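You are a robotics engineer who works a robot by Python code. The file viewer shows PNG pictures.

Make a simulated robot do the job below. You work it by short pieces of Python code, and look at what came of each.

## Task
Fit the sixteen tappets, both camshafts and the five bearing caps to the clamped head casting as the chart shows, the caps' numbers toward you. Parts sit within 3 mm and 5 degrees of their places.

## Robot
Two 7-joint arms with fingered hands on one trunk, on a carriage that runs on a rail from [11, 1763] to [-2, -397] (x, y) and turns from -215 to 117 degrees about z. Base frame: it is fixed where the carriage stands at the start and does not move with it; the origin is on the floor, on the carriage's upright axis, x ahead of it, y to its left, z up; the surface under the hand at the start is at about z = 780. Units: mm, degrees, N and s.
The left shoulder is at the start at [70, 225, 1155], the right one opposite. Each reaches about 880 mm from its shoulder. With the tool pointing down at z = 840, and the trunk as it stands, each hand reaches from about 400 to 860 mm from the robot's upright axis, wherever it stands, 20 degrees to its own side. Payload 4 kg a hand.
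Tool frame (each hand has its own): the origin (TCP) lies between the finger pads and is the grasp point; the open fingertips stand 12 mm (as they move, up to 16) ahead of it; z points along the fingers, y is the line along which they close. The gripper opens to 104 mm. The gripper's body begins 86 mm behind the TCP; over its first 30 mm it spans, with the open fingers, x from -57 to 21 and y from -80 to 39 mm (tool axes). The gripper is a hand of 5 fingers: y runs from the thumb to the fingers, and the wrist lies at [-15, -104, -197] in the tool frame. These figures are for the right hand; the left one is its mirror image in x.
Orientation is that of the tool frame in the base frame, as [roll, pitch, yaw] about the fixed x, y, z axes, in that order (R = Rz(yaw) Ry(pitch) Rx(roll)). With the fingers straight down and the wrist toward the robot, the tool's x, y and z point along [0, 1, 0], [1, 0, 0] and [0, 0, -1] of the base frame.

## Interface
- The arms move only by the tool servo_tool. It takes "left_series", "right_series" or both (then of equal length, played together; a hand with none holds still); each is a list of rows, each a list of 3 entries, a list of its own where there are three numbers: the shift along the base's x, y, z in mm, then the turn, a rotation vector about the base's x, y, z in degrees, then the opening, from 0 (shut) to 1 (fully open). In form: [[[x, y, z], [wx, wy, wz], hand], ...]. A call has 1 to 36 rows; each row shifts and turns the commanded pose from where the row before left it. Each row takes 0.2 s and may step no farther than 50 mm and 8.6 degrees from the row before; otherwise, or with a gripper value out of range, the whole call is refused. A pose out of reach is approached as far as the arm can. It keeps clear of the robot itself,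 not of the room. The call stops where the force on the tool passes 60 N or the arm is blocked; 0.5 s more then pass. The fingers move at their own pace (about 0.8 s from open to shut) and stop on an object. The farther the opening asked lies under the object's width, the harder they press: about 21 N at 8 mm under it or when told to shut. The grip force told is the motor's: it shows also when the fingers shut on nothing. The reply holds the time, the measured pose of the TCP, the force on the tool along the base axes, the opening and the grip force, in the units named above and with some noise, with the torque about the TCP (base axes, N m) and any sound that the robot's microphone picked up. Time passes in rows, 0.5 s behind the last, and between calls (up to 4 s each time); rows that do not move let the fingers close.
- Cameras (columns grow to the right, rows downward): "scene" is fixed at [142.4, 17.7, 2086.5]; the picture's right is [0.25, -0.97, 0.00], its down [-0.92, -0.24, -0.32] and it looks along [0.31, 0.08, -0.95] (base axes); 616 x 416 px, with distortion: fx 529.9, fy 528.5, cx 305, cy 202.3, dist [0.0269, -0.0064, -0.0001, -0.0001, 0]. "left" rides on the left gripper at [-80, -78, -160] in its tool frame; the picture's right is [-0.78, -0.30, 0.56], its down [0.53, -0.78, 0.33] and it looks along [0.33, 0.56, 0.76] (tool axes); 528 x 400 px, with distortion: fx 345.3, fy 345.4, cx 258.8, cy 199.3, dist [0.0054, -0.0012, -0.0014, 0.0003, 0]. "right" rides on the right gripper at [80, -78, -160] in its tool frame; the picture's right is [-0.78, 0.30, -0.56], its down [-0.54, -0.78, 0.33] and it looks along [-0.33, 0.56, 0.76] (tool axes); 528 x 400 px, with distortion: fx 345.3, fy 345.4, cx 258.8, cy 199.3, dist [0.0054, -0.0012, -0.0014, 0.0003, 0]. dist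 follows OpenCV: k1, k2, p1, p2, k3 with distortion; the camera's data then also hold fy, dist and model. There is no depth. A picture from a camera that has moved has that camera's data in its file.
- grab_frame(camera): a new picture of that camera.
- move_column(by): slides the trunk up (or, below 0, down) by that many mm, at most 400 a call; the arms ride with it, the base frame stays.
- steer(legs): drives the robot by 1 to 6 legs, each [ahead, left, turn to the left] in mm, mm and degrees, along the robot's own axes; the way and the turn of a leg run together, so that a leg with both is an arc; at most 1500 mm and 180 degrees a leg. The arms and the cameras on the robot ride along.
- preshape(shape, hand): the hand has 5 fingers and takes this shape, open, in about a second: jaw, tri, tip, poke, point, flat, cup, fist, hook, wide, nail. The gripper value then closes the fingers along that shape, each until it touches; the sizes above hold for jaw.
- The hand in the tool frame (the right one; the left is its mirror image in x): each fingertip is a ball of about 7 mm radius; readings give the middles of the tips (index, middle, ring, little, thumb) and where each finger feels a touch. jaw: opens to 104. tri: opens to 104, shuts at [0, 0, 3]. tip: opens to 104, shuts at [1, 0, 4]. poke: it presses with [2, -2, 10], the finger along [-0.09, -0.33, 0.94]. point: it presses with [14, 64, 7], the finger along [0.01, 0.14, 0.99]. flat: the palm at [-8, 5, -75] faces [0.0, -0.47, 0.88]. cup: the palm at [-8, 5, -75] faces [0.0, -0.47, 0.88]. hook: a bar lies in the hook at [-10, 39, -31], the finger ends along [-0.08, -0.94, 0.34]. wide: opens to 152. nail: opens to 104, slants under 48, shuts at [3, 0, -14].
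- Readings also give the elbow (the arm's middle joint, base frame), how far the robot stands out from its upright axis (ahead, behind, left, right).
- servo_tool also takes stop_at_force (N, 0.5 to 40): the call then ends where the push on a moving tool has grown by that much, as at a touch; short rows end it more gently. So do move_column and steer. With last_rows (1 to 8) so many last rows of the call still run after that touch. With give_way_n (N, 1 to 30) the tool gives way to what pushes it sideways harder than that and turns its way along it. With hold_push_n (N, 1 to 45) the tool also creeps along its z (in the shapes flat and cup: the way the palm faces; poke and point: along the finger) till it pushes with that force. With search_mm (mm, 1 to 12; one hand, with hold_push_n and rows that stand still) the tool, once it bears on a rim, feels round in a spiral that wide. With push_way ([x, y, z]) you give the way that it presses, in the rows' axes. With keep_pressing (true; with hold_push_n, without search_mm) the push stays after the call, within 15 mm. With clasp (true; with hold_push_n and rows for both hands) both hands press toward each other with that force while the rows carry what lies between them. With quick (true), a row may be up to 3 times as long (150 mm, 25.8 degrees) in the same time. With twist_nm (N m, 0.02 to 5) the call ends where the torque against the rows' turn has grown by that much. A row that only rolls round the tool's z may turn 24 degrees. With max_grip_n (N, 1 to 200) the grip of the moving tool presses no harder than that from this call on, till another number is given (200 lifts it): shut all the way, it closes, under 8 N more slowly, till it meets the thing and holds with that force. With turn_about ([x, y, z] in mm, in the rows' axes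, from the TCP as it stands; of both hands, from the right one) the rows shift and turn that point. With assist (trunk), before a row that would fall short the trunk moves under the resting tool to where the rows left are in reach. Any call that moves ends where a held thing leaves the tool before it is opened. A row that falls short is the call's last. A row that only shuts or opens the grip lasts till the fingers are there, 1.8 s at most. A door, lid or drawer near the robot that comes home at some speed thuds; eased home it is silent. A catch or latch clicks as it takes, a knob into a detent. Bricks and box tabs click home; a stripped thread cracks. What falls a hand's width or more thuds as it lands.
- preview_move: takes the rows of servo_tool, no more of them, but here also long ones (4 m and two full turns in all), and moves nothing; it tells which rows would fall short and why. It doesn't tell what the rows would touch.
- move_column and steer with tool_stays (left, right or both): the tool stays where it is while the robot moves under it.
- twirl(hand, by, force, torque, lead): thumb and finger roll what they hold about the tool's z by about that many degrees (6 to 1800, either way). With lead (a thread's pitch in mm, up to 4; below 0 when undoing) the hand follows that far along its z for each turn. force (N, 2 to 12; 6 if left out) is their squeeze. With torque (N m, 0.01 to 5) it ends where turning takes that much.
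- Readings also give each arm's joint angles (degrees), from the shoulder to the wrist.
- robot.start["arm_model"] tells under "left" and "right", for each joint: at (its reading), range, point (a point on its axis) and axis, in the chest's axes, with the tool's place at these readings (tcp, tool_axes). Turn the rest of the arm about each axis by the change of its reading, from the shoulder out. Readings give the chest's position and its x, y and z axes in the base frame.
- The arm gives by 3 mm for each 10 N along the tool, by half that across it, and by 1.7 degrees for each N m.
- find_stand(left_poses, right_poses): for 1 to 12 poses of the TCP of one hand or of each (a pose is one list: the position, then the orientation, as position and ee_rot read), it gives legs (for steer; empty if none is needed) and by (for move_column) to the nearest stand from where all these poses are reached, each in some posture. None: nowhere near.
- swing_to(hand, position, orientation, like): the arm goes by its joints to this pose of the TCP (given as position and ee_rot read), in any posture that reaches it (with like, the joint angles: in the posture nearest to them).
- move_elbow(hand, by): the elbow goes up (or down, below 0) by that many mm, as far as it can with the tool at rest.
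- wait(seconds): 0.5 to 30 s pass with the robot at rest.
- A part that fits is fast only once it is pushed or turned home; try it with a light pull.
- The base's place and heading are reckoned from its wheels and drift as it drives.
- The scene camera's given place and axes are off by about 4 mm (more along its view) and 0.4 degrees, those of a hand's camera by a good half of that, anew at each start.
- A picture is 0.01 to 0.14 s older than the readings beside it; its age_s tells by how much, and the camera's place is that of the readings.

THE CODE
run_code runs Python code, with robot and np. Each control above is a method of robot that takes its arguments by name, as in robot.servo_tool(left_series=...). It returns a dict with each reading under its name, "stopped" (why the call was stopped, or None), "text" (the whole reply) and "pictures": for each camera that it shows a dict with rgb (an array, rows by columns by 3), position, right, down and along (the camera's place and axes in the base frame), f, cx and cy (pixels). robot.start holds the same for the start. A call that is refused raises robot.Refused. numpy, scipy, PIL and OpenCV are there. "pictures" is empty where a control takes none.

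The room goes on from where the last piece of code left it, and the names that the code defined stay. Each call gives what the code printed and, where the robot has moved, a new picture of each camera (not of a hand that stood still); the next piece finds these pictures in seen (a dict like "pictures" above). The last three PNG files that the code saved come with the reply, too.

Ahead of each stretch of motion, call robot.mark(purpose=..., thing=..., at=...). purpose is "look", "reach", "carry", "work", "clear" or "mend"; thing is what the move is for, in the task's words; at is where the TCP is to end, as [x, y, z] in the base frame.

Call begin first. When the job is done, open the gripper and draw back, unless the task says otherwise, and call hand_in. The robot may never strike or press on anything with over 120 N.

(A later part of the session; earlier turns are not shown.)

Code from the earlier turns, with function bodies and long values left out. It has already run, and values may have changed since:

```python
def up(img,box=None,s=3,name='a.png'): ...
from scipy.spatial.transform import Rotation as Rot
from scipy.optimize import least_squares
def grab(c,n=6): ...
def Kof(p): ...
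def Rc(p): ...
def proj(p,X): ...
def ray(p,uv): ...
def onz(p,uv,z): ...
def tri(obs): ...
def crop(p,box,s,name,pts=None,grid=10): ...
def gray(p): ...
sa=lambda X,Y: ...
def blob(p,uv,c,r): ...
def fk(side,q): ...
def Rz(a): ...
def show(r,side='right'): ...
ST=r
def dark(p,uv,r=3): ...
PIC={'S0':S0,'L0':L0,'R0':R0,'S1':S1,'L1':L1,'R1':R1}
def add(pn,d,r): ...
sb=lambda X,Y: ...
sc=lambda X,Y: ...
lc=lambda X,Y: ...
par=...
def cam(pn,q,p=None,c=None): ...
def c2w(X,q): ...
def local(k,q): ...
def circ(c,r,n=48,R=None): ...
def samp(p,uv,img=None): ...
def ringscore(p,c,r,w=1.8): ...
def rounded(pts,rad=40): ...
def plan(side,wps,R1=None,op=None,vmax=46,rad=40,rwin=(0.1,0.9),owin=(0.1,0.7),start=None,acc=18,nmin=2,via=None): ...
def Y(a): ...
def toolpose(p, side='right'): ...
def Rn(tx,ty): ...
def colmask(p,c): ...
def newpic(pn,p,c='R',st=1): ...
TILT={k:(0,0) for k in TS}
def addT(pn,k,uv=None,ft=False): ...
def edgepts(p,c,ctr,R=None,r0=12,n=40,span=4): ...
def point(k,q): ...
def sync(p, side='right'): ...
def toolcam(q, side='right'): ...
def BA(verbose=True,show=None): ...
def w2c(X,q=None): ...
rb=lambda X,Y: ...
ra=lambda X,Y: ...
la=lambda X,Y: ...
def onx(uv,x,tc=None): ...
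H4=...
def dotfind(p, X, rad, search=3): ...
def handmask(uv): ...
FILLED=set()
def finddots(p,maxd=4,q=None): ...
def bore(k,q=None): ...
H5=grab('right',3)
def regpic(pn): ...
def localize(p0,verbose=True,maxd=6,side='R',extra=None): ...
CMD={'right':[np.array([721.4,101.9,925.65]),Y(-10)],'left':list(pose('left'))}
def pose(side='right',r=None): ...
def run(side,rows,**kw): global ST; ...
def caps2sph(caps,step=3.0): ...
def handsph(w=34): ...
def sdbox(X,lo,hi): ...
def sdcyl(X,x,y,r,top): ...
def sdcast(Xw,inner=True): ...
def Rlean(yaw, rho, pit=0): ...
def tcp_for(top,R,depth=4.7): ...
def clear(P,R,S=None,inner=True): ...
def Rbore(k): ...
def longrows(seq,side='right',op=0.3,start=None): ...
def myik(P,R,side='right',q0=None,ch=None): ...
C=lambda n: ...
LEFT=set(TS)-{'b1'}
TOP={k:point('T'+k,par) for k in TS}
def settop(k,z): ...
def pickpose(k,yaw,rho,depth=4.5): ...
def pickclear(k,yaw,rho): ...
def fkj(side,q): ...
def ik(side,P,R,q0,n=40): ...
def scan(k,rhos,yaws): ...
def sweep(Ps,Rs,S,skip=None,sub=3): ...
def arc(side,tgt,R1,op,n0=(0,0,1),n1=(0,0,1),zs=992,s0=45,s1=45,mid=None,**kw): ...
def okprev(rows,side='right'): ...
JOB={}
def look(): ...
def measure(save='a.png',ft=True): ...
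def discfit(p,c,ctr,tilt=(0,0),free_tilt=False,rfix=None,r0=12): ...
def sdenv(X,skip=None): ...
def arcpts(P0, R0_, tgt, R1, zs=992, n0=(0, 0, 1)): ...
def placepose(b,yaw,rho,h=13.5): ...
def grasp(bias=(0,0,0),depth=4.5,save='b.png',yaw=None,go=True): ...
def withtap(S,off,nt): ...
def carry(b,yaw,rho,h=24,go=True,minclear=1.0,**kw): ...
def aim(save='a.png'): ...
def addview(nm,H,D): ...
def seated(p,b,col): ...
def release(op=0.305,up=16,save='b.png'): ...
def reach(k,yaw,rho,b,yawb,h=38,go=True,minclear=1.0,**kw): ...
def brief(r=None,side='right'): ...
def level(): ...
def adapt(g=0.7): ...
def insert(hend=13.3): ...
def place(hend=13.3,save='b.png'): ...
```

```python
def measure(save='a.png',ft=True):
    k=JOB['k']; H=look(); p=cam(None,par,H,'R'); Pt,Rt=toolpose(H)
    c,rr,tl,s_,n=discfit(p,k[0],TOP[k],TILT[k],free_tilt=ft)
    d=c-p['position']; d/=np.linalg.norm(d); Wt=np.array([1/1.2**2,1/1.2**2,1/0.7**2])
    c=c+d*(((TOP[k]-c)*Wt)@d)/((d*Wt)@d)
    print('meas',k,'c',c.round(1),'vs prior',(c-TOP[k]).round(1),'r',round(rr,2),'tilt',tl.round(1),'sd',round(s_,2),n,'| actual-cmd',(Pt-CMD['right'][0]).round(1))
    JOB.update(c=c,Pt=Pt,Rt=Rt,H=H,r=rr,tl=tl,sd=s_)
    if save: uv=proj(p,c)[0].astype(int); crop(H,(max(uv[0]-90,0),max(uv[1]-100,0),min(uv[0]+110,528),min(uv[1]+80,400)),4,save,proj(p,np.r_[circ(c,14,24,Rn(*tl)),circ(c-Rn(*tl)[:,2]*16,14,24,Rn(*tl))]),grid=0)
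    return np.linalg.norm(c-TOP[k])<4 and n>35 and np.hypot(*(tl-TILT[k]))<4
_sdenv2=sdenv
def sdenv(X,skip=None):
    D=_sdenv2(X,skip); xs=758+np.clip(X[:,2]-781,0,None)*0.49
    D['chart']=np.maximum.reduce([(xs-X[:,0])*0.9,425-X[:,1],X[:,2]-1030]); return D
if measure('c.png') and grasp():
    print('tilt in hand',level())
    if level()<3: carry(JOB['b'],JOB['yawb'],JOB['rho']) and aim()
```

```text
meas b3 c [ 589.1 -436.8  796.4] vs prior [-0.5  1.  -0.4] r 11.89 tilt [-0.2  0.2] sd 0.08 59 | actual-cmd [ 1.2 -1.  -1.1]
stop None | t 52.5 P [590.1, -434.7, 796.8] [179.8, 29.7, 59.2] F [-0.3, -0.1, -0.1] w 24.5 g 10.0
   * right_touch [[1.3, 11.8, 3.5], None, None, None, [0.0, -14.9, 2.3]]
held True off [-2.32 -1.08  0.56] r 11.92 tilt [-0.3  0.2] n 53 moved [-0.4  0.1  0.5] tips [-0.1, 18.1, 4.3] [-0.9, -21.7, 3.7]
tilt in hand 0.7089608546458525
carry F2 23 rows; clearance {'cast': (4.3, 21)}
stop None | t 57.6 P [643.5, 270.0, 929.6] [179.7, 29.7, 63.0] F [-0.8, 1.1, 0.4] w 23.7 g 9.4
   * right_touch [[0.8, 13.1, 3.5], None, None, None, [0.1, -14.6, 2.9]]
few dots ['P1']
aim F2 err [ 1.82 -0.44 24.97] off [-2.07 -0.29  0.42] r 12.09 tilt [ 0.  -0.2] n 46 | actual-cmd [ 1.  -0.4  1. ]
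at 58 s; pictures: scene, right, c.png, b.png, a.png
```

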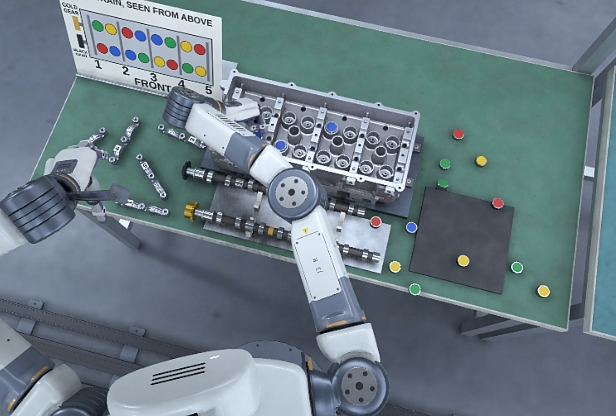

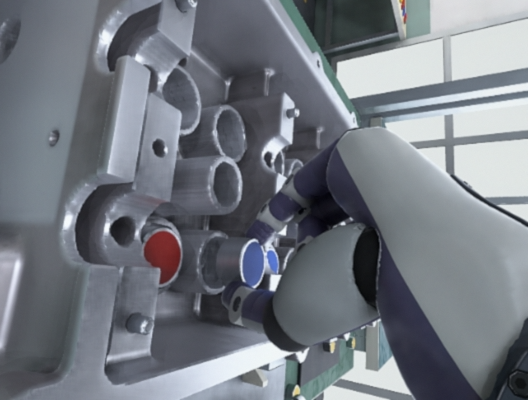

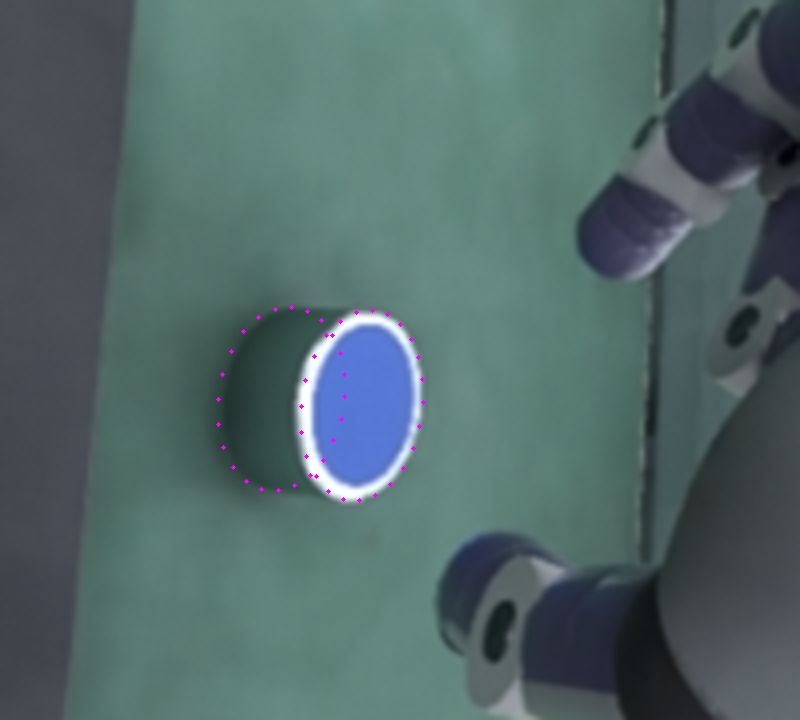

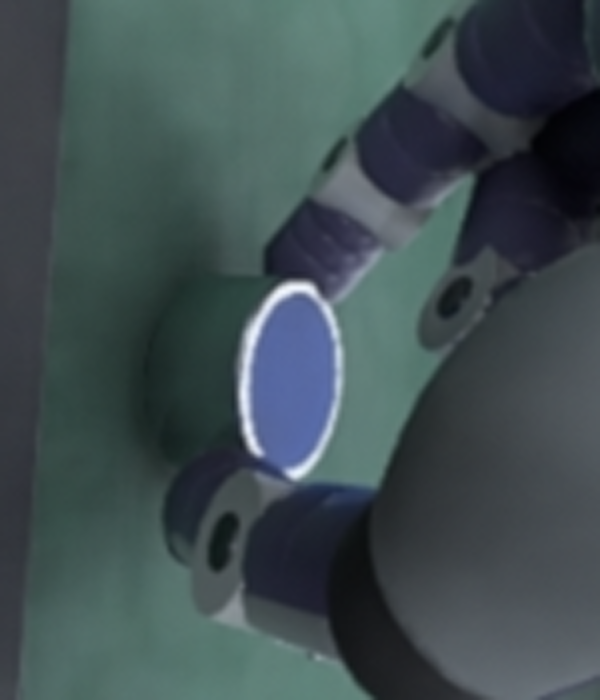

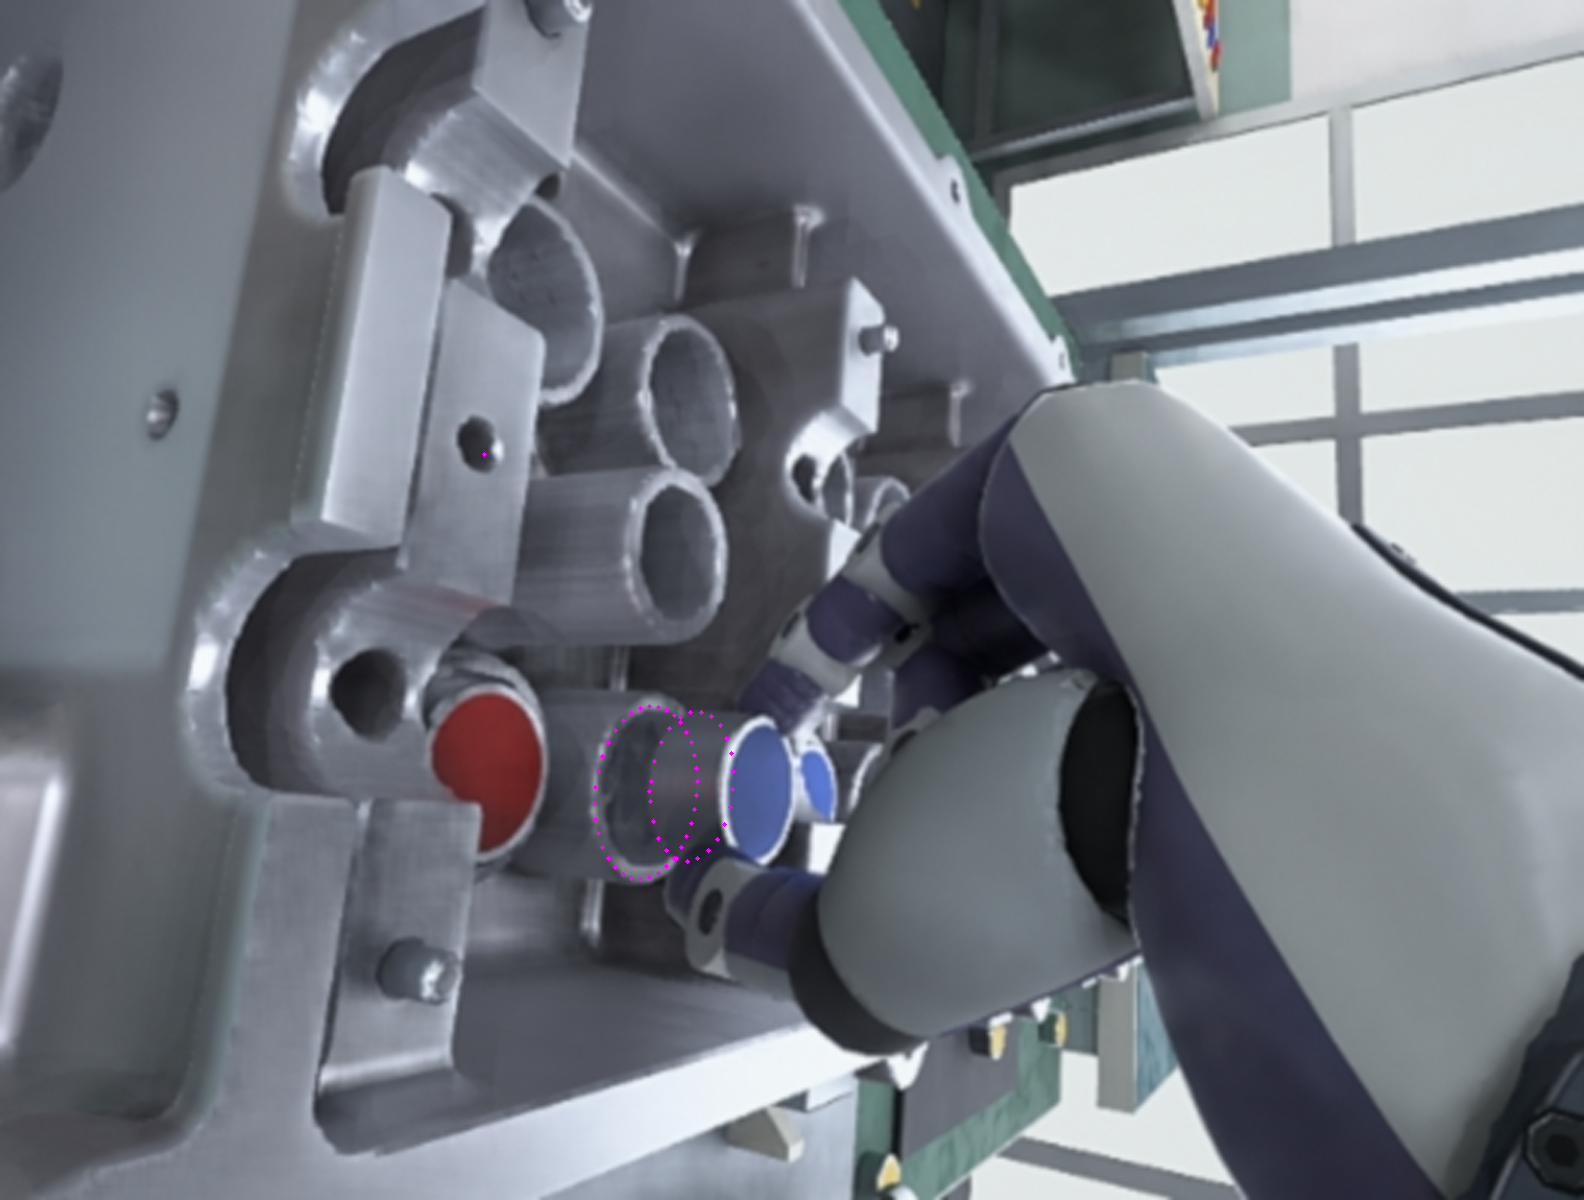

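```python
BK=[f'{a}{i}' for a in 'BF' for i in range(1,9)]
def occluded(p,X,own=None):
    o=np.array(p['position']); d=o-X; L=np.linalg.norm(d,axis=1); d=d/L[:,None]; occ=np.zeros(len(X),bool)
    bl={k:w2c(bore(k)) for k in BK}
    for t in np.r_[np.arange(2.5,40,2.5),np.arange(40,110,4)]:
        Q=X+d*t; m=np.min(list(sdcast(Q).values()),0); Ql=w2c(Q)
        for k,b in bl.items():
            m=np.minimum(m,sdcyl(Ql,b[0],b[1],17.8,b[2]))
            if k in FILLED: m=np.minimum(m,sdcyl(Ql,b[0],b[1],14.5,b[2]+5))
        occ|=(m<0.25)
    return occ
def ringpts(p,n=40,held=None):
    X=[];Tn=[];ids=[]
    for k,c,r in[(k,bore(k),16.5) for k in BK]+[(f't{i}',c2w([0,(1.5-i)*par['p'],-6.2],par),13.1) for i in range(4)]:
        if np.linalg.norm(c-p['position'])>290 or (c-p['position'])@Rc(p)[2]<60: continue
        x=circ(c,r,n); X.append(x); Tn.append(np.cross([0,0,1],(x-c)/r)); ids+=[k]*n
    X=np.concatenate(X);Tn=np.concatenate(Tn);ids=np.array(ids); U=proj(p,X)
    ok=(U[:,0]>8)&(U[:,0]<520)&(U[:,1]>8)&(U[:,1]<392); ok&=np.array([not handmask(u) for u in U])
    X,Tn,ids,U=X[ok],Tn[ok],ids[ok],U[ok]; ok=~occluded(p,X+[0,0,.3]); X,Tn,ids,U=X[ok],Tn[ok],ids[ok],U[ok]
    t=proj(p,X+Tn*.2)-U; t/=np.linalg.norm(t,axis=1)[:,None]; N=np.c_[-t[:,1],t[:,0]]
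    wpx=np.abs(((proj(p,X+np.cross(Tn,[0,0,1])*1.35)-U)*N).sum(1))
    return X,N,ids,wpx
def ridge(p,U,N,wpx,rng):
    s=np.arange(-rng,rng+.01,.2); w=(wpx+1.3)[:,None,None]*1.15
    Q=U[:,None,:]+s[None,:,None]*N[:,None,:]; f=lambda Q:samp(p,Q.reshape(-1,2)).reshape(Q.shape[:2])
    c=(f(Q)+f(Q+N[:,None,:]*wpx[:,None,None]*.55)+f(Q-N[:,None,:]*wpx[:,None,None]*.55))/3; a=f(Q+w*N[:,None,:]); b=f(Q-w*N[:,None,:])
    sc=np.minimum(c-a,c-b)*.5+(2*c-a-b)*.25; i=sc.argmax(1); v=sc.max(1)
    return s[i],(v>12)&(i>0)&(i<len(s)-1)
def localize(p0,verbose=True,maxd=5,side='R',rings=None):
    p=cam(None,par,p0,side); gray_=p0.setdefault('g',gray(p0)); p['g']=gray_
    Pt,Rt=toolpose(p0,'right' if side=='R' else 'left')
    def mk(x):
        dR=Rot.from_rotvec(np.radians(x[3:])).as_matrix(); R=Rc(p)@dR.T; d=dict(p)
        d.update(position=Pt+x[:3]+dR@(p['position']-Pt),right=R[0],down=R[1],along=R[2]); return d,dR
    d=p; x=np.zeros(6); dR=np.eye(3)
    if rings is None: rings=len(finddots(p,maxd))<5
    if rings: XR,N,ids,wpx=ringpts(p)
    for it,(md,rg) in enumerate(((maxd,4),(2.5,2.5),(1.6,1.6))):
        D=finddots(d,md); ks=list(D)
        X=np.array([point(k,par) for k in ks]).reshape(-1,3); U=np.array([D[k] for k in ks]).reshape(-1,2)
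        if rings:
            U0=proj(d,XR); s,ok=ridge(d,U0,N,wpx,rg); UR=U0+s[:,None]*N
        def f(x):
            c=mk(x)[0]; out=[]
            if len(ks): out.append(((proj(c,X)-U)/0.4).ravel())
            if rings and ok.any(): out.append(((proj(c,XR[ok])-UR[ok])*N[ok]).sum(1)/1.0)
            return np.concatenate(out+[x[:3]/1.0,x[3:]/0.1])
        sol=least_squares(f,x,loss='soft_l1'); x=sol.x; d,dR=mk(x)
    nr=int(ok.sum()) if rings else 0
    if verbose: print('loc',x.round(2),ks,'ring pts',nr,sorted(set(ids[ok].tolist())) if rings else '','rms',np.sqrt((sol.fun[:-6]**2).mean()).round(2))
    class DD(dict):
        def __len__(s): return dict.__len__(s)+nr//15
    if rings: d['ringuv']=UR[ok]
    return d,Pt+x[:3],dR@Rt,DD(D)
for nm in('A1','A2'):
    FILLED_=set(FILLED); FILLED.clear(); FILLED.update({'B5'}|({'F3'} if nm=='A2' else set()))
    localize(PIC[nm],rings=False); localize(PIC[nm],rings=True); FILLED.clear(); FILLED.update(FILLED_)
aim(None); p,Pt,Rt,D=localize(JOB['A'],False)
crop(JOB['A'],(130,50,330,330),5,'a.png',np.r_[proj(p,np.r_[circ(bore('F2'),16.5,24),circ(bore('B2'),16.5,24),circ(c2w([0,1.5*par['p'],-6.2],par),13.1,24),[point('P1',par)]])],grid=0)
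crop(JOB['A'],(130,50,330,330),5,'b.png',p['ringuv'],grid=0)
```

```text
loc [-0.11  0.26 -0.29  0.07  0.07 -0.03] ['vB1', 'vB2', 'vF1', 'vF2', 'P1', 'P2', 'h1', 'B1', 'B2', 'B3', 'F1', 'F2'] ring pts 0  rms 0.54
loc [-0.17  0.03 -0.42 -0.01  0.06  0.  ] ['vB1', 'vB2', 'vF1', 'vF2', 'P1', 'P2', 'h1', 'B1', 'B2', 'B3', 'F1', 'F2'] ring pts 178 ['B1', 'B2', 'F1', 'F2', 'F4', 't0'] rms 0.66
loc [-0.77 -1.09  0.15 -0.   -0.01  0.03] ['P1', 'B1', 'F1'] ring pts 0  rms 0.38
loc [-0.68 -0.94 -0.07  0.02 -0.04  0.03] ['P1', 'B1', 'F1'] ring pts 5 ['F2', 'F3'] rms 0.71
loc [-1.03 -0.29  0.06  0.15  0.27  0.04] [] ring pts 118 ['B1', 'B2', 'B3', 'F1', 'F2', 't0'] rms 0.62
aim F2 err [ 0.69 -0.7  25.04] off [-2.06 -0.32  0.41] r 12.08 tilt [0.1 0.2] n 47 | actual-cmd [-0.1 -0.7  1. ]
at 58 s; pictures: a.png, b.png
```

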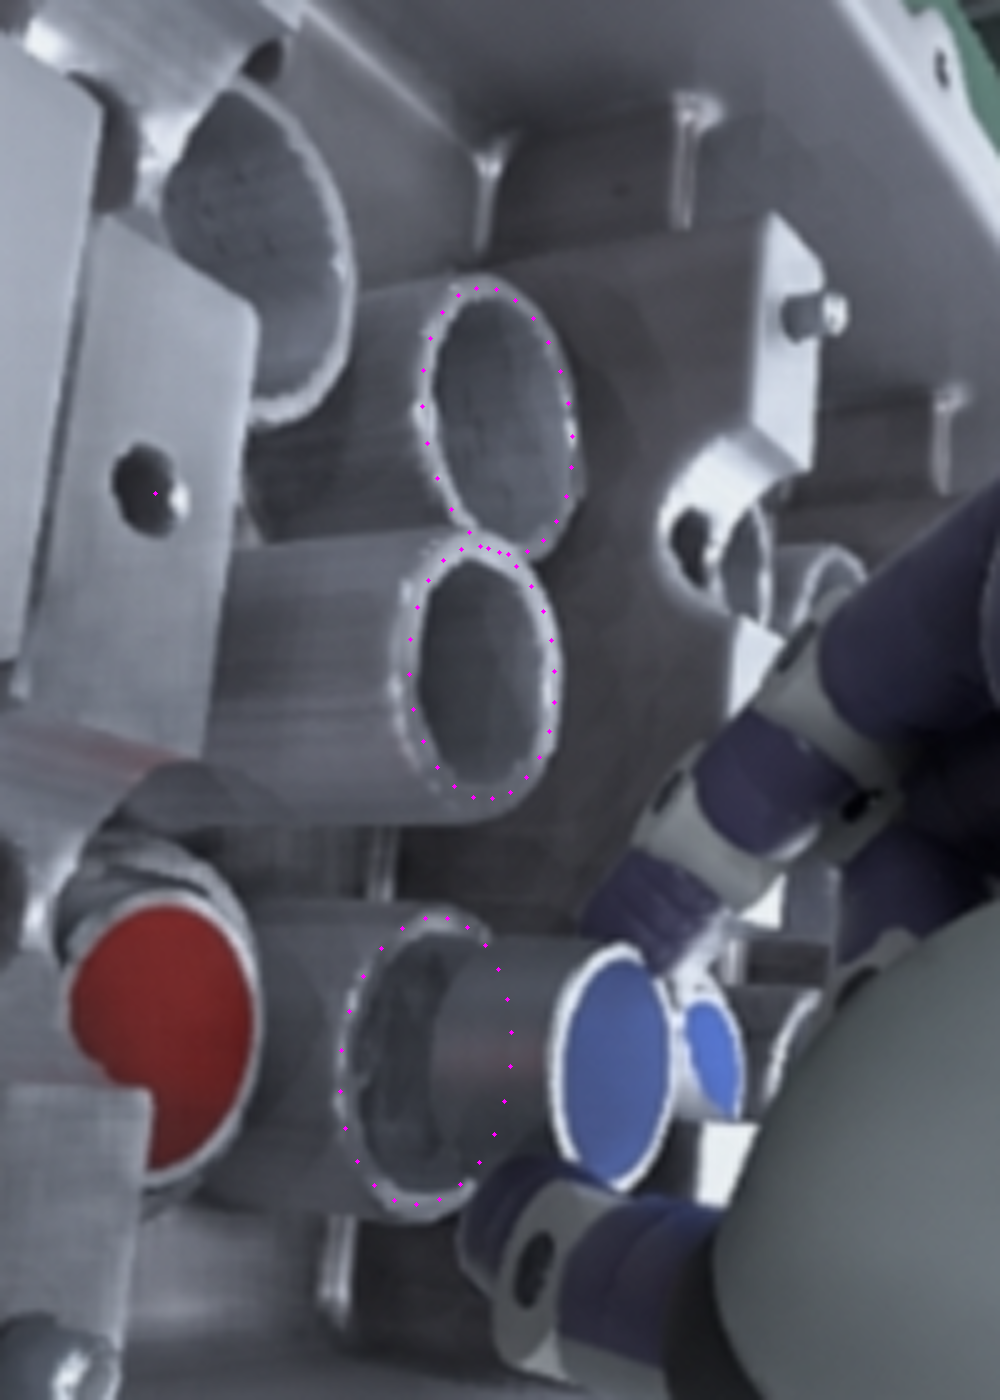

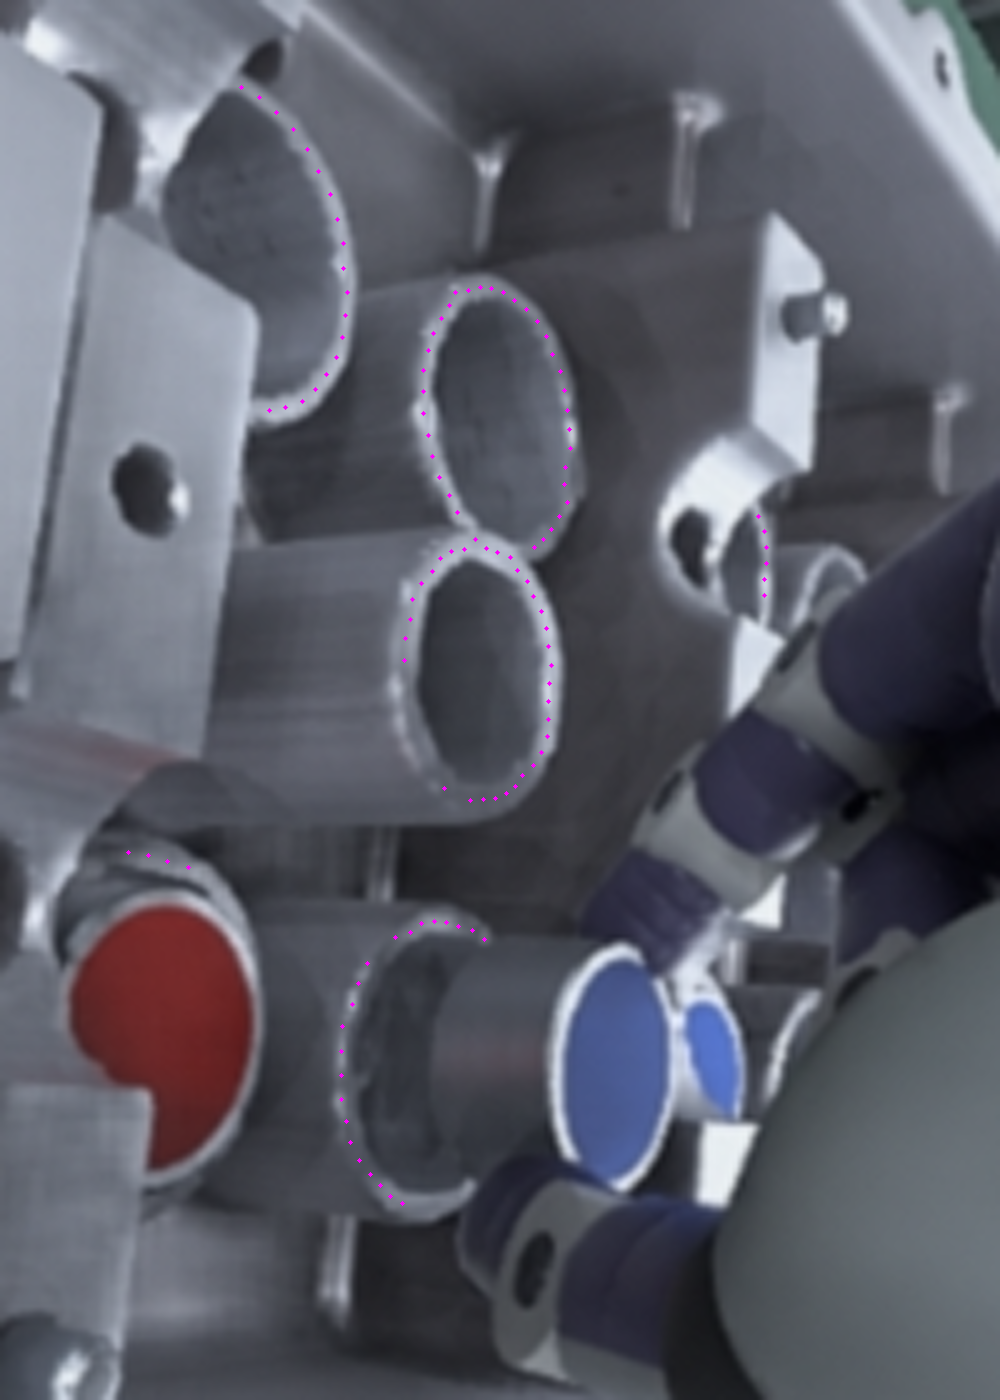

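```python
print(place())
```

```text
insert: free [645.2, 270.7, 915.2] [-0.8, 0.6, 0.5] 24.2
  in: top vs bore [ 0.45 -0.12 12.65] tilt [0.3 1. ] r 12.24 dots 4
stop None | t 60.4 P [643.4, 270.1, 932.9] [179.7, 29.6, 63.0] F [-0.2, 0.7, 0.1] w 31.9 g 0.1
  seated? F2 top vs bore [-0.02 -0.12  4.3 ] tilt [ 0.2 -0.5] r 12.14 n 60
True
at 60 s; pictures: scene, right, b.png
```

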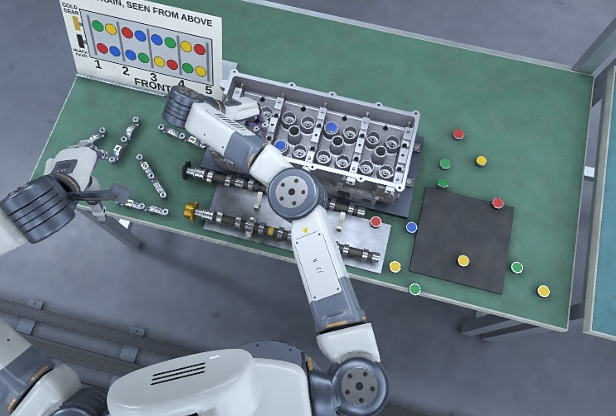

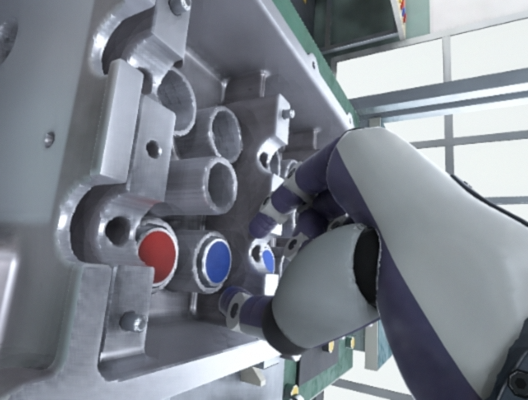

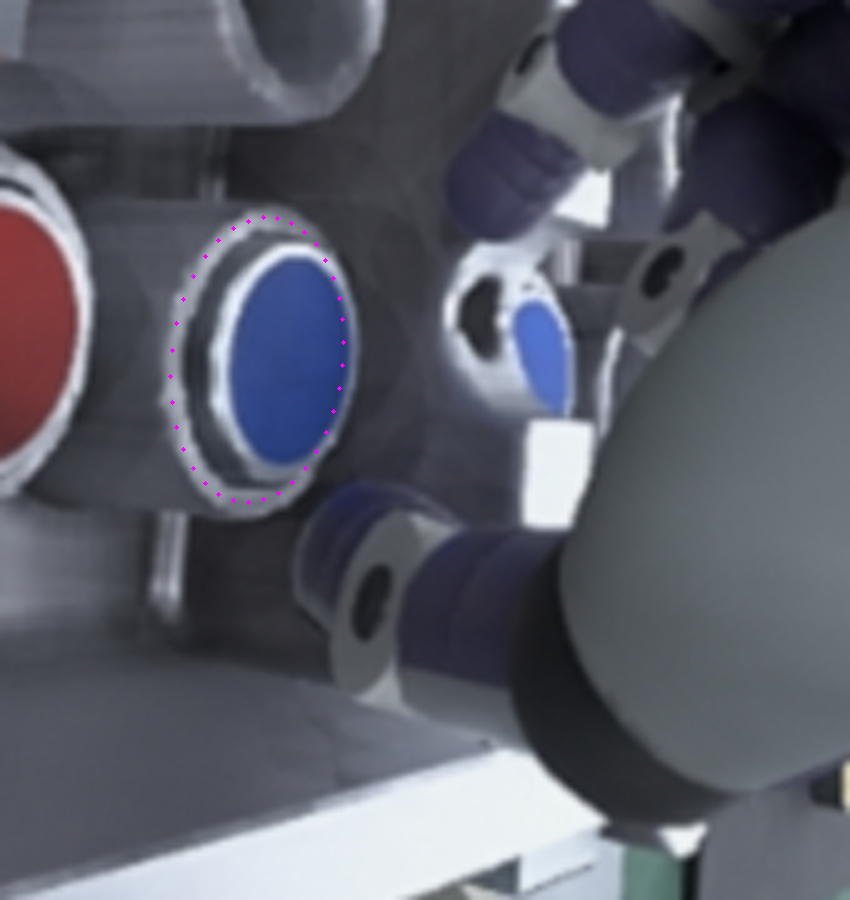

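```python
def cycle(k,yaw,rho,b,yawb,rk={},ck={},gk={}):
    assert k[0]==CHART[b] and k in LEFT and b not in FILLED
    if not reach(k,yaw,rho,b,yawb,**rk): print('STOP reach'); return False
    if not measure('c.png'): print('STOP measure'); return False
    if not grasp(save=None,**gk): print('STOP grasp'); return False
    if level()>3: print('STOP tilt',level()); return False
    if not carry(b,yawb,rho,**ck): print('STOP carry'); return False
    aim(None)
    return place()
CHART=dict(zip(BK,'gyrbbgyr'+'rbbgyrgy'))
print(cycle('g3',-26,30,'F4',-26))
```

```text
reach g3 22 rows; clearance {'cast': (3.8, 0)}
stop None | t 65.2 P [521.0, -418.5, 832.0] [179.7, 29.7, 63.0] F [1.4, -0.3, 0.6] w 41.8 g 0.1
  q [99.4, 109.6, -121.4, 109.1, -149.9, 72.2, -122.1] elbow [183.8, -400.3, 1125.7]
meas g3 c [ 517.1 -417.7  796.3] vs prior [ 0.1  1.4 -0.6] r 11.64 tilt [-0. -0.] sd 0.05 60 | actual-cmd [ 2.2 -1.  -1.2]
stop None | t 67.9 P [517.8, -416.3, 795.8] [179.7, 29.6, 63.0] F [0.0, 0.8, 0.5] w 24.1 g 10.1
   * right_touch [[0.7, 12.4, 2.4], None, None, None, [-0.4, -16.2, 2.8]]
held True off [-3.49 -0.83  0.83] r 11.62 tilt [0.1 0.6] n 54 moved [-1.1 -1.4  0.2] tips [-0.3, 16.1, 3.8] [0.2, -20.6, 2.4]
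carry F4 21 rows; clearance {'cast': (5.0, 19)}
stop None | t 72.6 P [644.6, 164.2, 926.0] [179.7, 29.7, 63.0] F [-0.3, 0.4, -0.2] w 24.2 g 10.3
   * right_touch [[1.1, 11.6, 2.8], None, None, None, [0.4, -15.7, 2.8]]
loc [-0.34 -1.18  0.56  0.15  0.33  0.06] ['vB2'] ring pts 150 ['B2', 'B3', 'B4', 'F2', 'F3', 'F4', 't0', 't1'] rms 0.66
aim F4 err [ 1.59 -0.92 22.43] off [-2.89 -0.65  0.49] r 11.67 tilt [0.7 0.3] n 58 | actual-cmd [ 1.2 -1.6 -1.5]
  resync [-0.4  0.5  0.5]
insert: stopped in row 4 (right  [642.0, 164.8, 918.7] [0.8, 0.3, 1.6] 24.3
  in: top vs bore [ 0.16 -1.48 15.2 ] tilt [ 4.9 -1. ] r 11.61 dots 10
not released
False
at 74 s; pictures: scene, right, c.png
```

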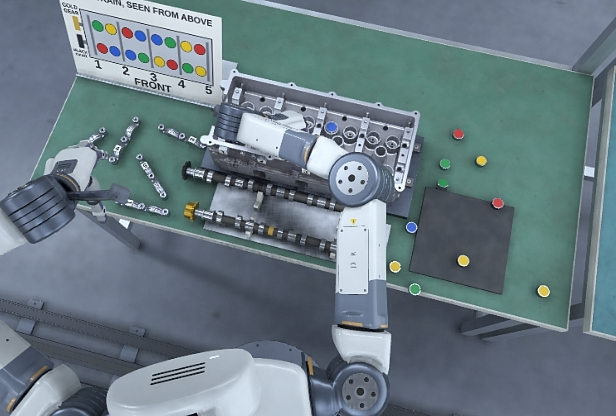

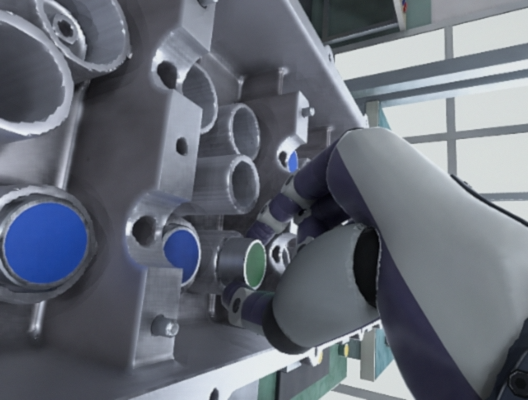

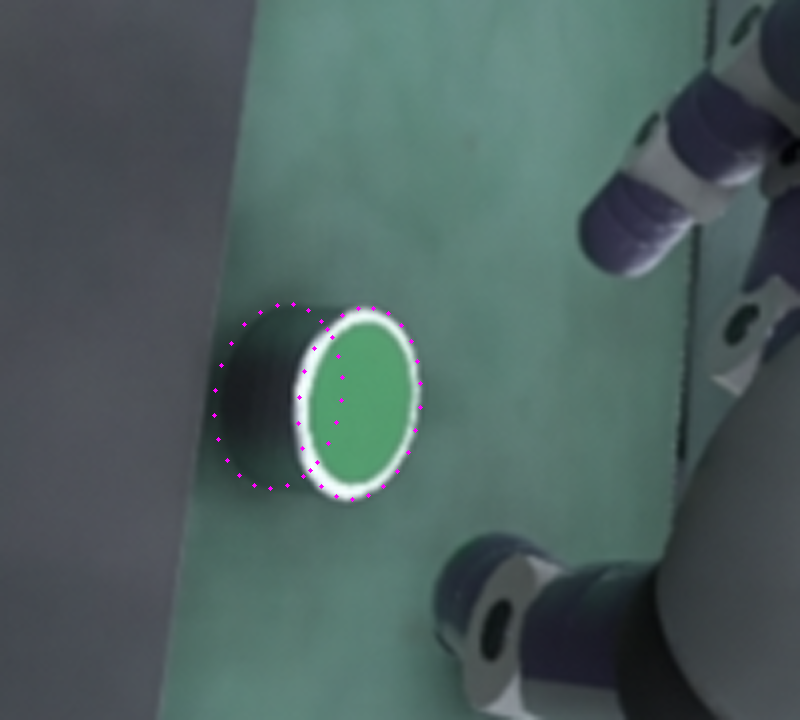

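```python
H=JOB['I']; p,Pt,Rt,D=localize(H); B=bore('F4')
crop(H,(190,215,290,310),11,'a.png',proj(p,np.r_[circ(B,15.3,36)]),grid=0)
crop(H,(190,215,290,310),11,'b.png',grid=0)
print(ST['right_touch'],ST['right_fingertips'],ST['right_contact_force'],ST['right_ft_torque'])
```

```text
loc [ 0.51 -0.35  0.3   0.11  0.47  0.16] ['vB2'] ring pts 136 ['B2', 'B3', 'B4', 'F2', 'F3', 'F4', 't0', 't1'] rms 0.7
[[0.1, 12.0, 3.4], None, None, None, [0.5, -15.5, 3.1]] [[-0.3, 16.1, 3.8], [-7.8, -3.8, -59.3], [-24.8, -4.9, -65.4], [-36.7, -4.6, -70.4], [-0.2, -21.1, 2.4]] [0.8, 0.3, 1.6] [-0.02, 0.0, 0.01]
at 74 s; pictures: a.png, b.png
```

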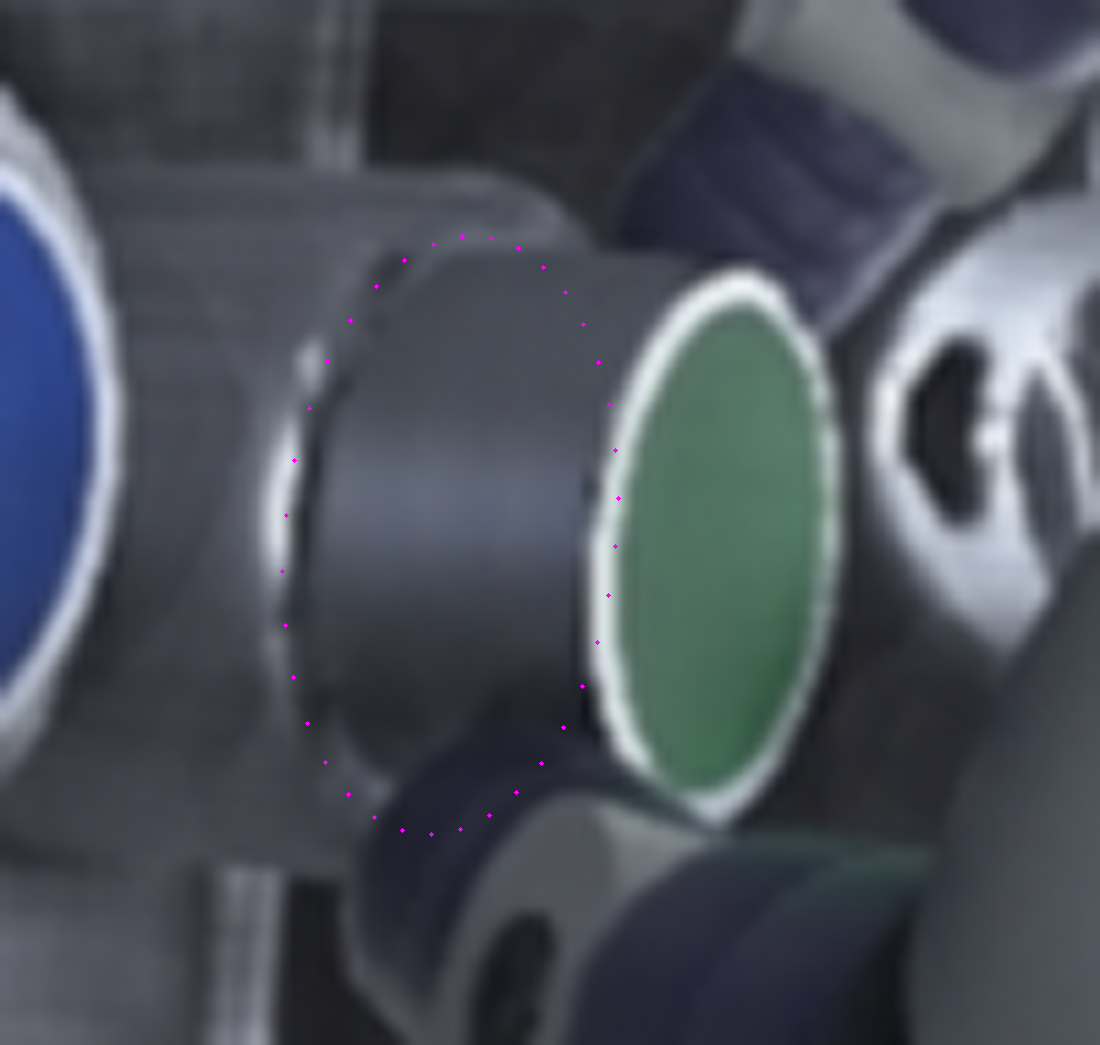

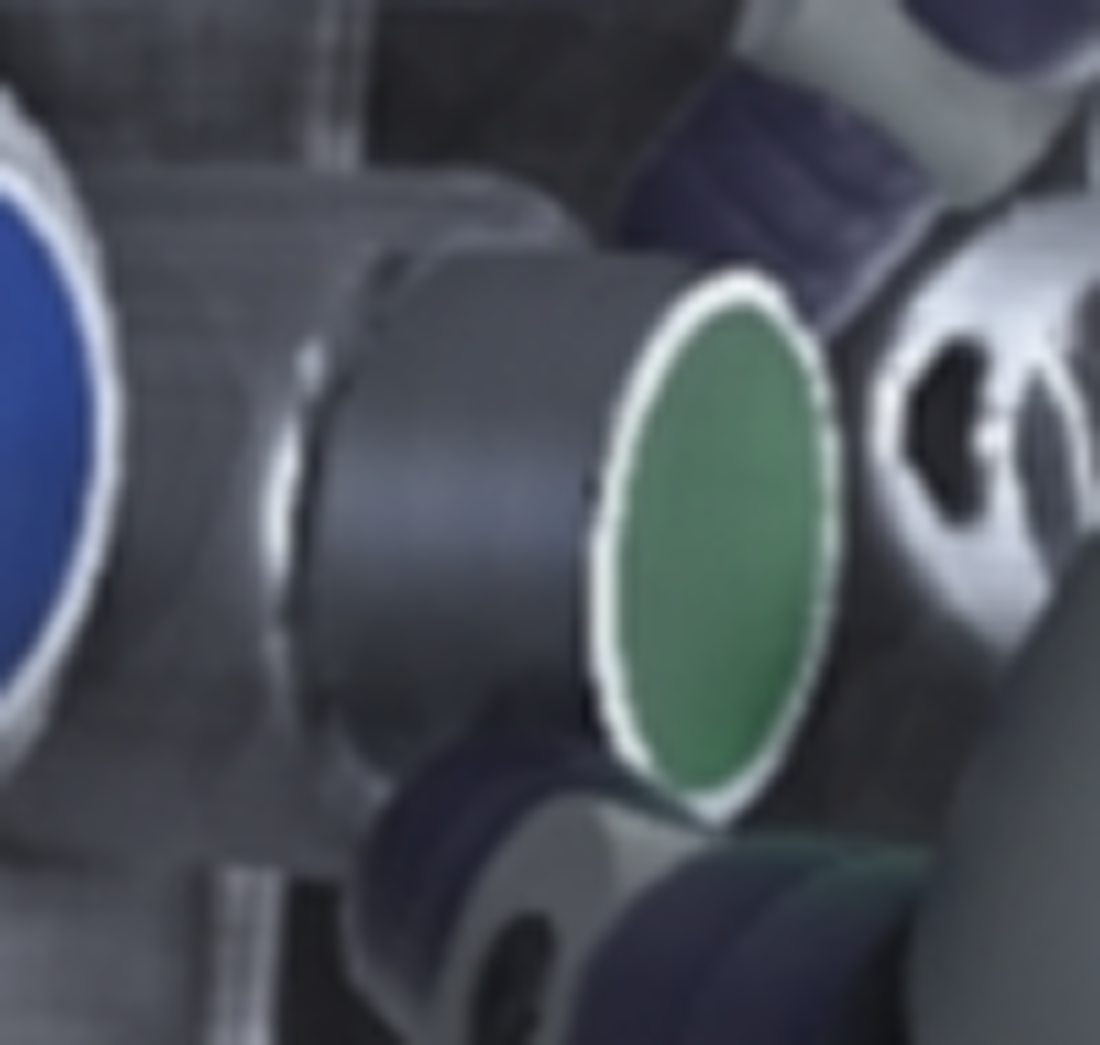

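```python
ax=Rz(-26)@np.array([1.,0,0]); w=(-4.2*ax).tolist()
rows=[[[0,0,1.2],[0,0,0],0],[[0,-0.2,0],w,0],[[0,0,-1.8],[0,0,0],0],[[0,0,-1.8],[0,0,0],0],[[0,0,0],[0,0,0],0]]
if okprev(rows):
    robot.mark(purpose='mend',thing='green tappet',at=(CMD['right'][0]+[0,0,-2.4]).round(1).tolist())
    r=run('right',rows,stop_at_force=3); brief()
    H=look(); p,Pt,Rt,D=localize(H); B=bore('F4')
    c,rr,tl,s_,n_=discfit(p,'g',Pt+Rt@JOB['off'],(0,0),free_tilt=True); print((c-B).round(2),tl.round(1),rr)
    crop(H,(190,215,290,310),11,'a.png',proj(p,np.r_[circ(B,15.3,36)]),grid=0)
```

```text
resync [-0.4  0.9  1.1]
stop stopped in row 5 (right hand): the force on the tool changed by as much as was asked; the commanded pose now lies on the row's line, as far along as the tool got | t 75.8 P [642.2, 164.8, 918.3] [179.6, 33.7, 63.0] F [1.5, 0.1, 1.4] w 24.3 g 10.7
   * right_touch [[-0.2, 11.8, 3.4], None, None, None, [0.7, -14.7, 3.0]]
   * stopped in row 5 (right hand) the force on the tool changed by as much as was asked; the commanded pose now lies on the row's line, as far along as the tool got
loc [ 0.29 -1.14  0.64  0.09  0.25  0.07] ['vB2'] ring pts 124 ['B2', 'B3', 'B4', 'F2', 'F3', 'F4', 't0', 't1'] rms 0.73
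[-0.37 -2.59 14.9 ] [ 5.2 -1.1] 11.364428349887827
at 76 s; pictures: scene, right, a.png
```

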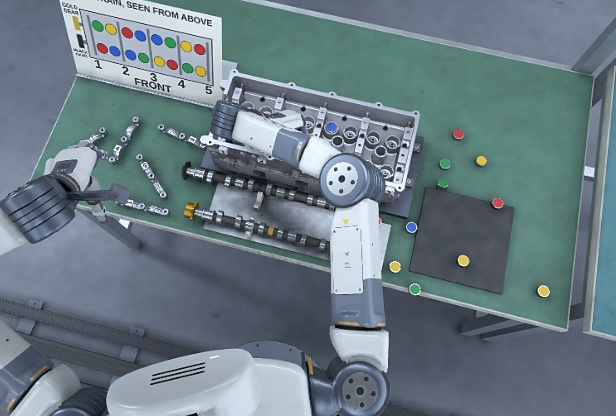

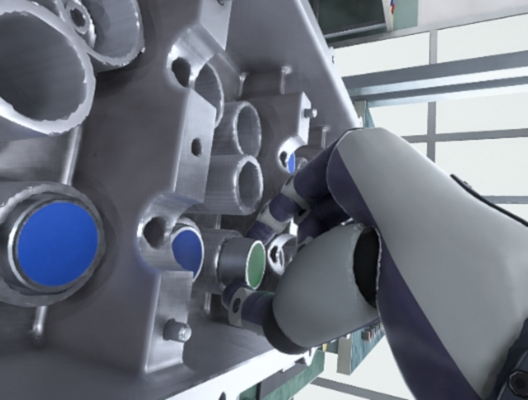

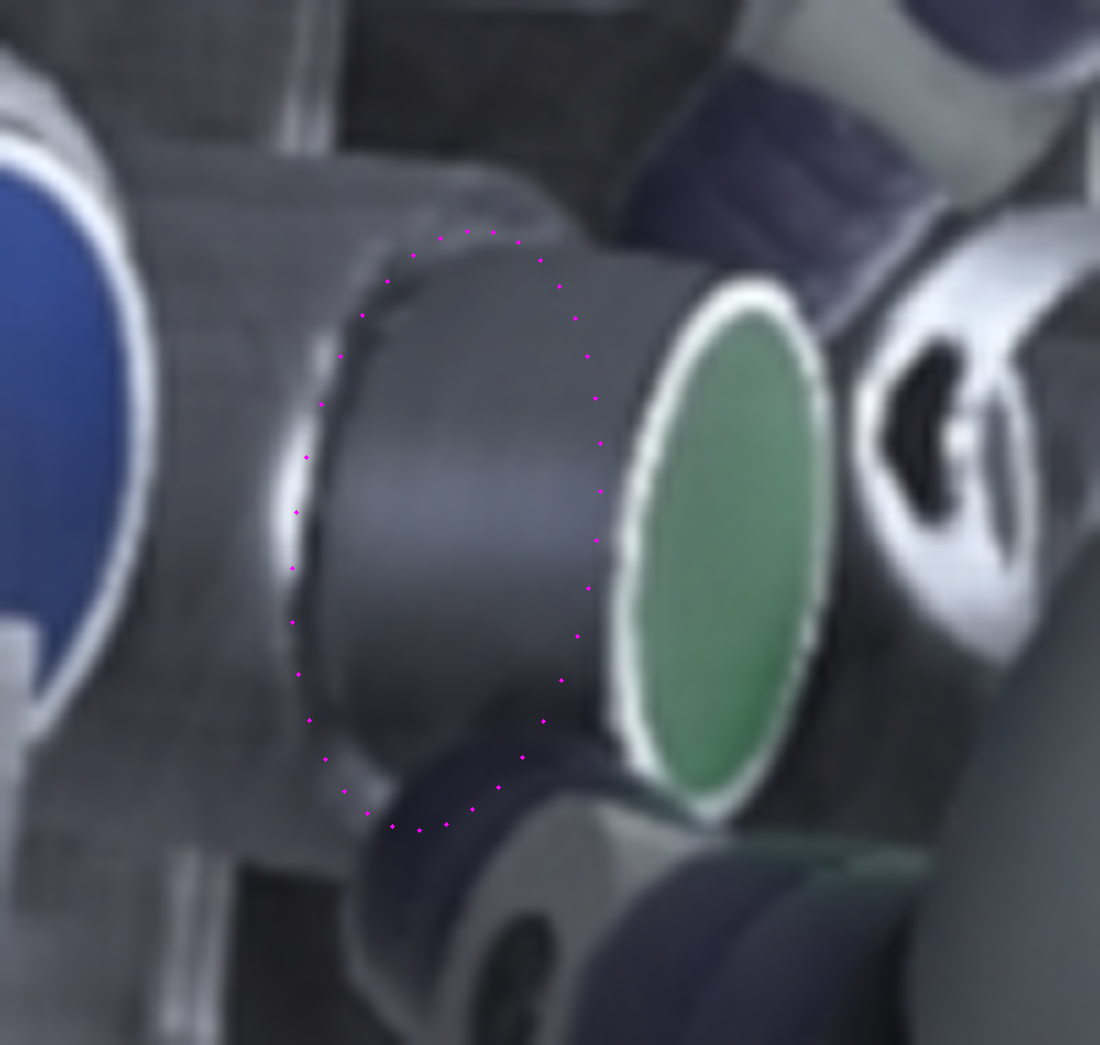

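```python
TC=toolcam(par)
def fingery(H):
    a=dark(H,(235.5,303.5),6.5); b=dark(H,(263,209),4.5); c=dark(H,(288.5,179.5),5)
    return onx([a],8.5)[0],onx([b],7.5)[0],onx([c],7.5)[0]
def inhand(H,col,off,nt):
    p=cam(None,par,H,'R'); Pt,Rt=toolpose(H); n=Rt@nt
    c,rr,tl,s_,n_=discfit(p,col,Pt+Rt@off,np.degrees([-n[1],n[0]]),free_tilt=True); return Rt.T@(c-Pt),rr,Rt.T@Rn(*tl)[:,2]
nl=lambda rho:Rlean(0,rho).T@[0,0,1]
for nm,H_,col,off,nt in[('H4',H4,'b',[.1,-.7,-1],nl(0)),('H5',H5,'b',[.1,-.7,-1],nl(0)),('A1',PIC['A1'],'b',[1.72,-.54,.09],nl(-30)),('A2',PIC['A2'],'r',[2.54,-1.85,0],nl(-30)),('gG',JOB['G'],'g',JOB['off'],nl(30)),('gA',JOB['A'],'g',JOB['off'],nl(30)),('gI',JOB['I'],'g',JOB['off'],nl(26)),('g2',H,'g',JOB['off'],nl(26))]:
    o,rr,n=inhand(H_,col,np.array(off),nt); t,d,pp=fingery(H_); ax_=o-n*4.3
    print(nm,'top',o.round(2),'axis at pinch',ax_.round(2),'thumb',t[1:].round(2),'dip',d[1:].round(2),'| y-thumb',(ax_[1]-t[1]).round(2),'dip-y',(d[1]-ax_[1]).round(2))
```

```text
H4 top [ 0.17 -0.66 -1.  ] axis at pinch [ 0.23 -0.66  3.3 ] thumb [-30.09 -16.05] dip [29.11 -5.84] | y-thumb 29.43 dip-y 29.78
H5 top [ 0.16 -0.68 -1.  ] axis at pinch [ 0.21 -0.65  3.3 ] thumb [-30.17 -15.93] dip [30.01 -5.13] | y-thumb 29.53 dip-y 30.66
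A1 top [ 1.71 -0.54  0.08] axis at pinch [-0.37 -0.62  3.84] thumb [-30.6  -17.21] dip [29.23 -3.48] | y-thumb 29.99 dip-y 29.85
A2 top [ 2.54 -1.85 -0.  ] axis at pinch [ 0.38 -1.83  3.72] thumb [-31.17 -16.58] dip [29.41 -2.4 ] | y-thumb 29.34 dip-y 31.24
gG top [-3.49 -0.83  0.83] axis at pinch [-1.38 -0.9   4.57] thumb [-30.99 -16.36] dip [27.34 -7.32] | y-thumb 30.09 dip-y 28.24
gA top [-2.89 -0.65  0.49] axis at pinch [-0.73 -0.69  4.21] thumb [-30.6  -16.21] dip [31.08  0.79] | y-thumb 29.91 dip-y 31.77
gI top [-3.96 -0.11  1.1 ] axis at pinch [-1.53 -0.2   4.64] thumb [-31.1  -17.02] dip [30.79  1.59] | y-thumb 30.9 dip-y 30.99
g2 top [-4.97 -0.31  1.82] axis at pinch [-2.27 -0.41  5.17] thumb [-31.06 -17.07] dip [30.33 -1.73] | y-thumb 30.64 dip-y 30.75
at 76 s; pictures: none, as the robot has not moved
```

```python
rows=[[[0,-0.3,1.6],[0,0,0],0],[[0,-1.2,0],[0,0,0],0],[[0,0,-2.2],[0,0,0],0],[[0,0,-2.2],[0,0,0],0],[[0,0,0],[0,0,0],0]]
robot.mark(purpose='mend',thing='green tappet',at=(CMD['right'][0]+[0,-1.5,-2.8]).round(1).tolist())
r=run('right',rows,stop_at_force=3); brief()
H=look(); p,Pt,Rt,D=localize(H); B=bore('F4')
c,rr,tl,s_,n_=discfit(p,'g',Pt+Rt@JOB['off'],(3,0),free_tilt=True); print((c-B).round(2),tl.round(1),rr)
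o,rr,n=inhand(H,'g',JOB['off'],nl(26)); t,d,pp=fingery(H); ax_=o-n*4.3; print(o,ax_,ax_[1]-t[1])
crop(H,(190,215,290,310),11,'a.png',proj(p,np.r_[circ(B,15.3,36)]),grid=0)
```

```text
stop None | t 77.2 P [642.4, 163.3, 915.0] [179.6, 33.7, 63.0] F [-0.1, -0.4, 1.2] w 24.3 g 10.1
   * right_touch [[1.2, 13.8, 4.1], None, None, None, [0.0, -15.9, 2.7]]
loc [ 0.1  -0.46  0.7   0.21  0.29 -0.02] ['vB2'] ring pts 113 ['B2', 'B3', 'B4', 'F2', 'F3', 'F4', 't0', 't1'] rms 0.72
[ 0.23 -1.99 11.68] [0.6 1.2] 11.500002625919826
[-3.5453245  -0.5838249   0.86693968] [-1.16601873 -0.67910146  4.4474182 ] 30.40929793310705
at 77 s; pictures: scene, right, a.png
```

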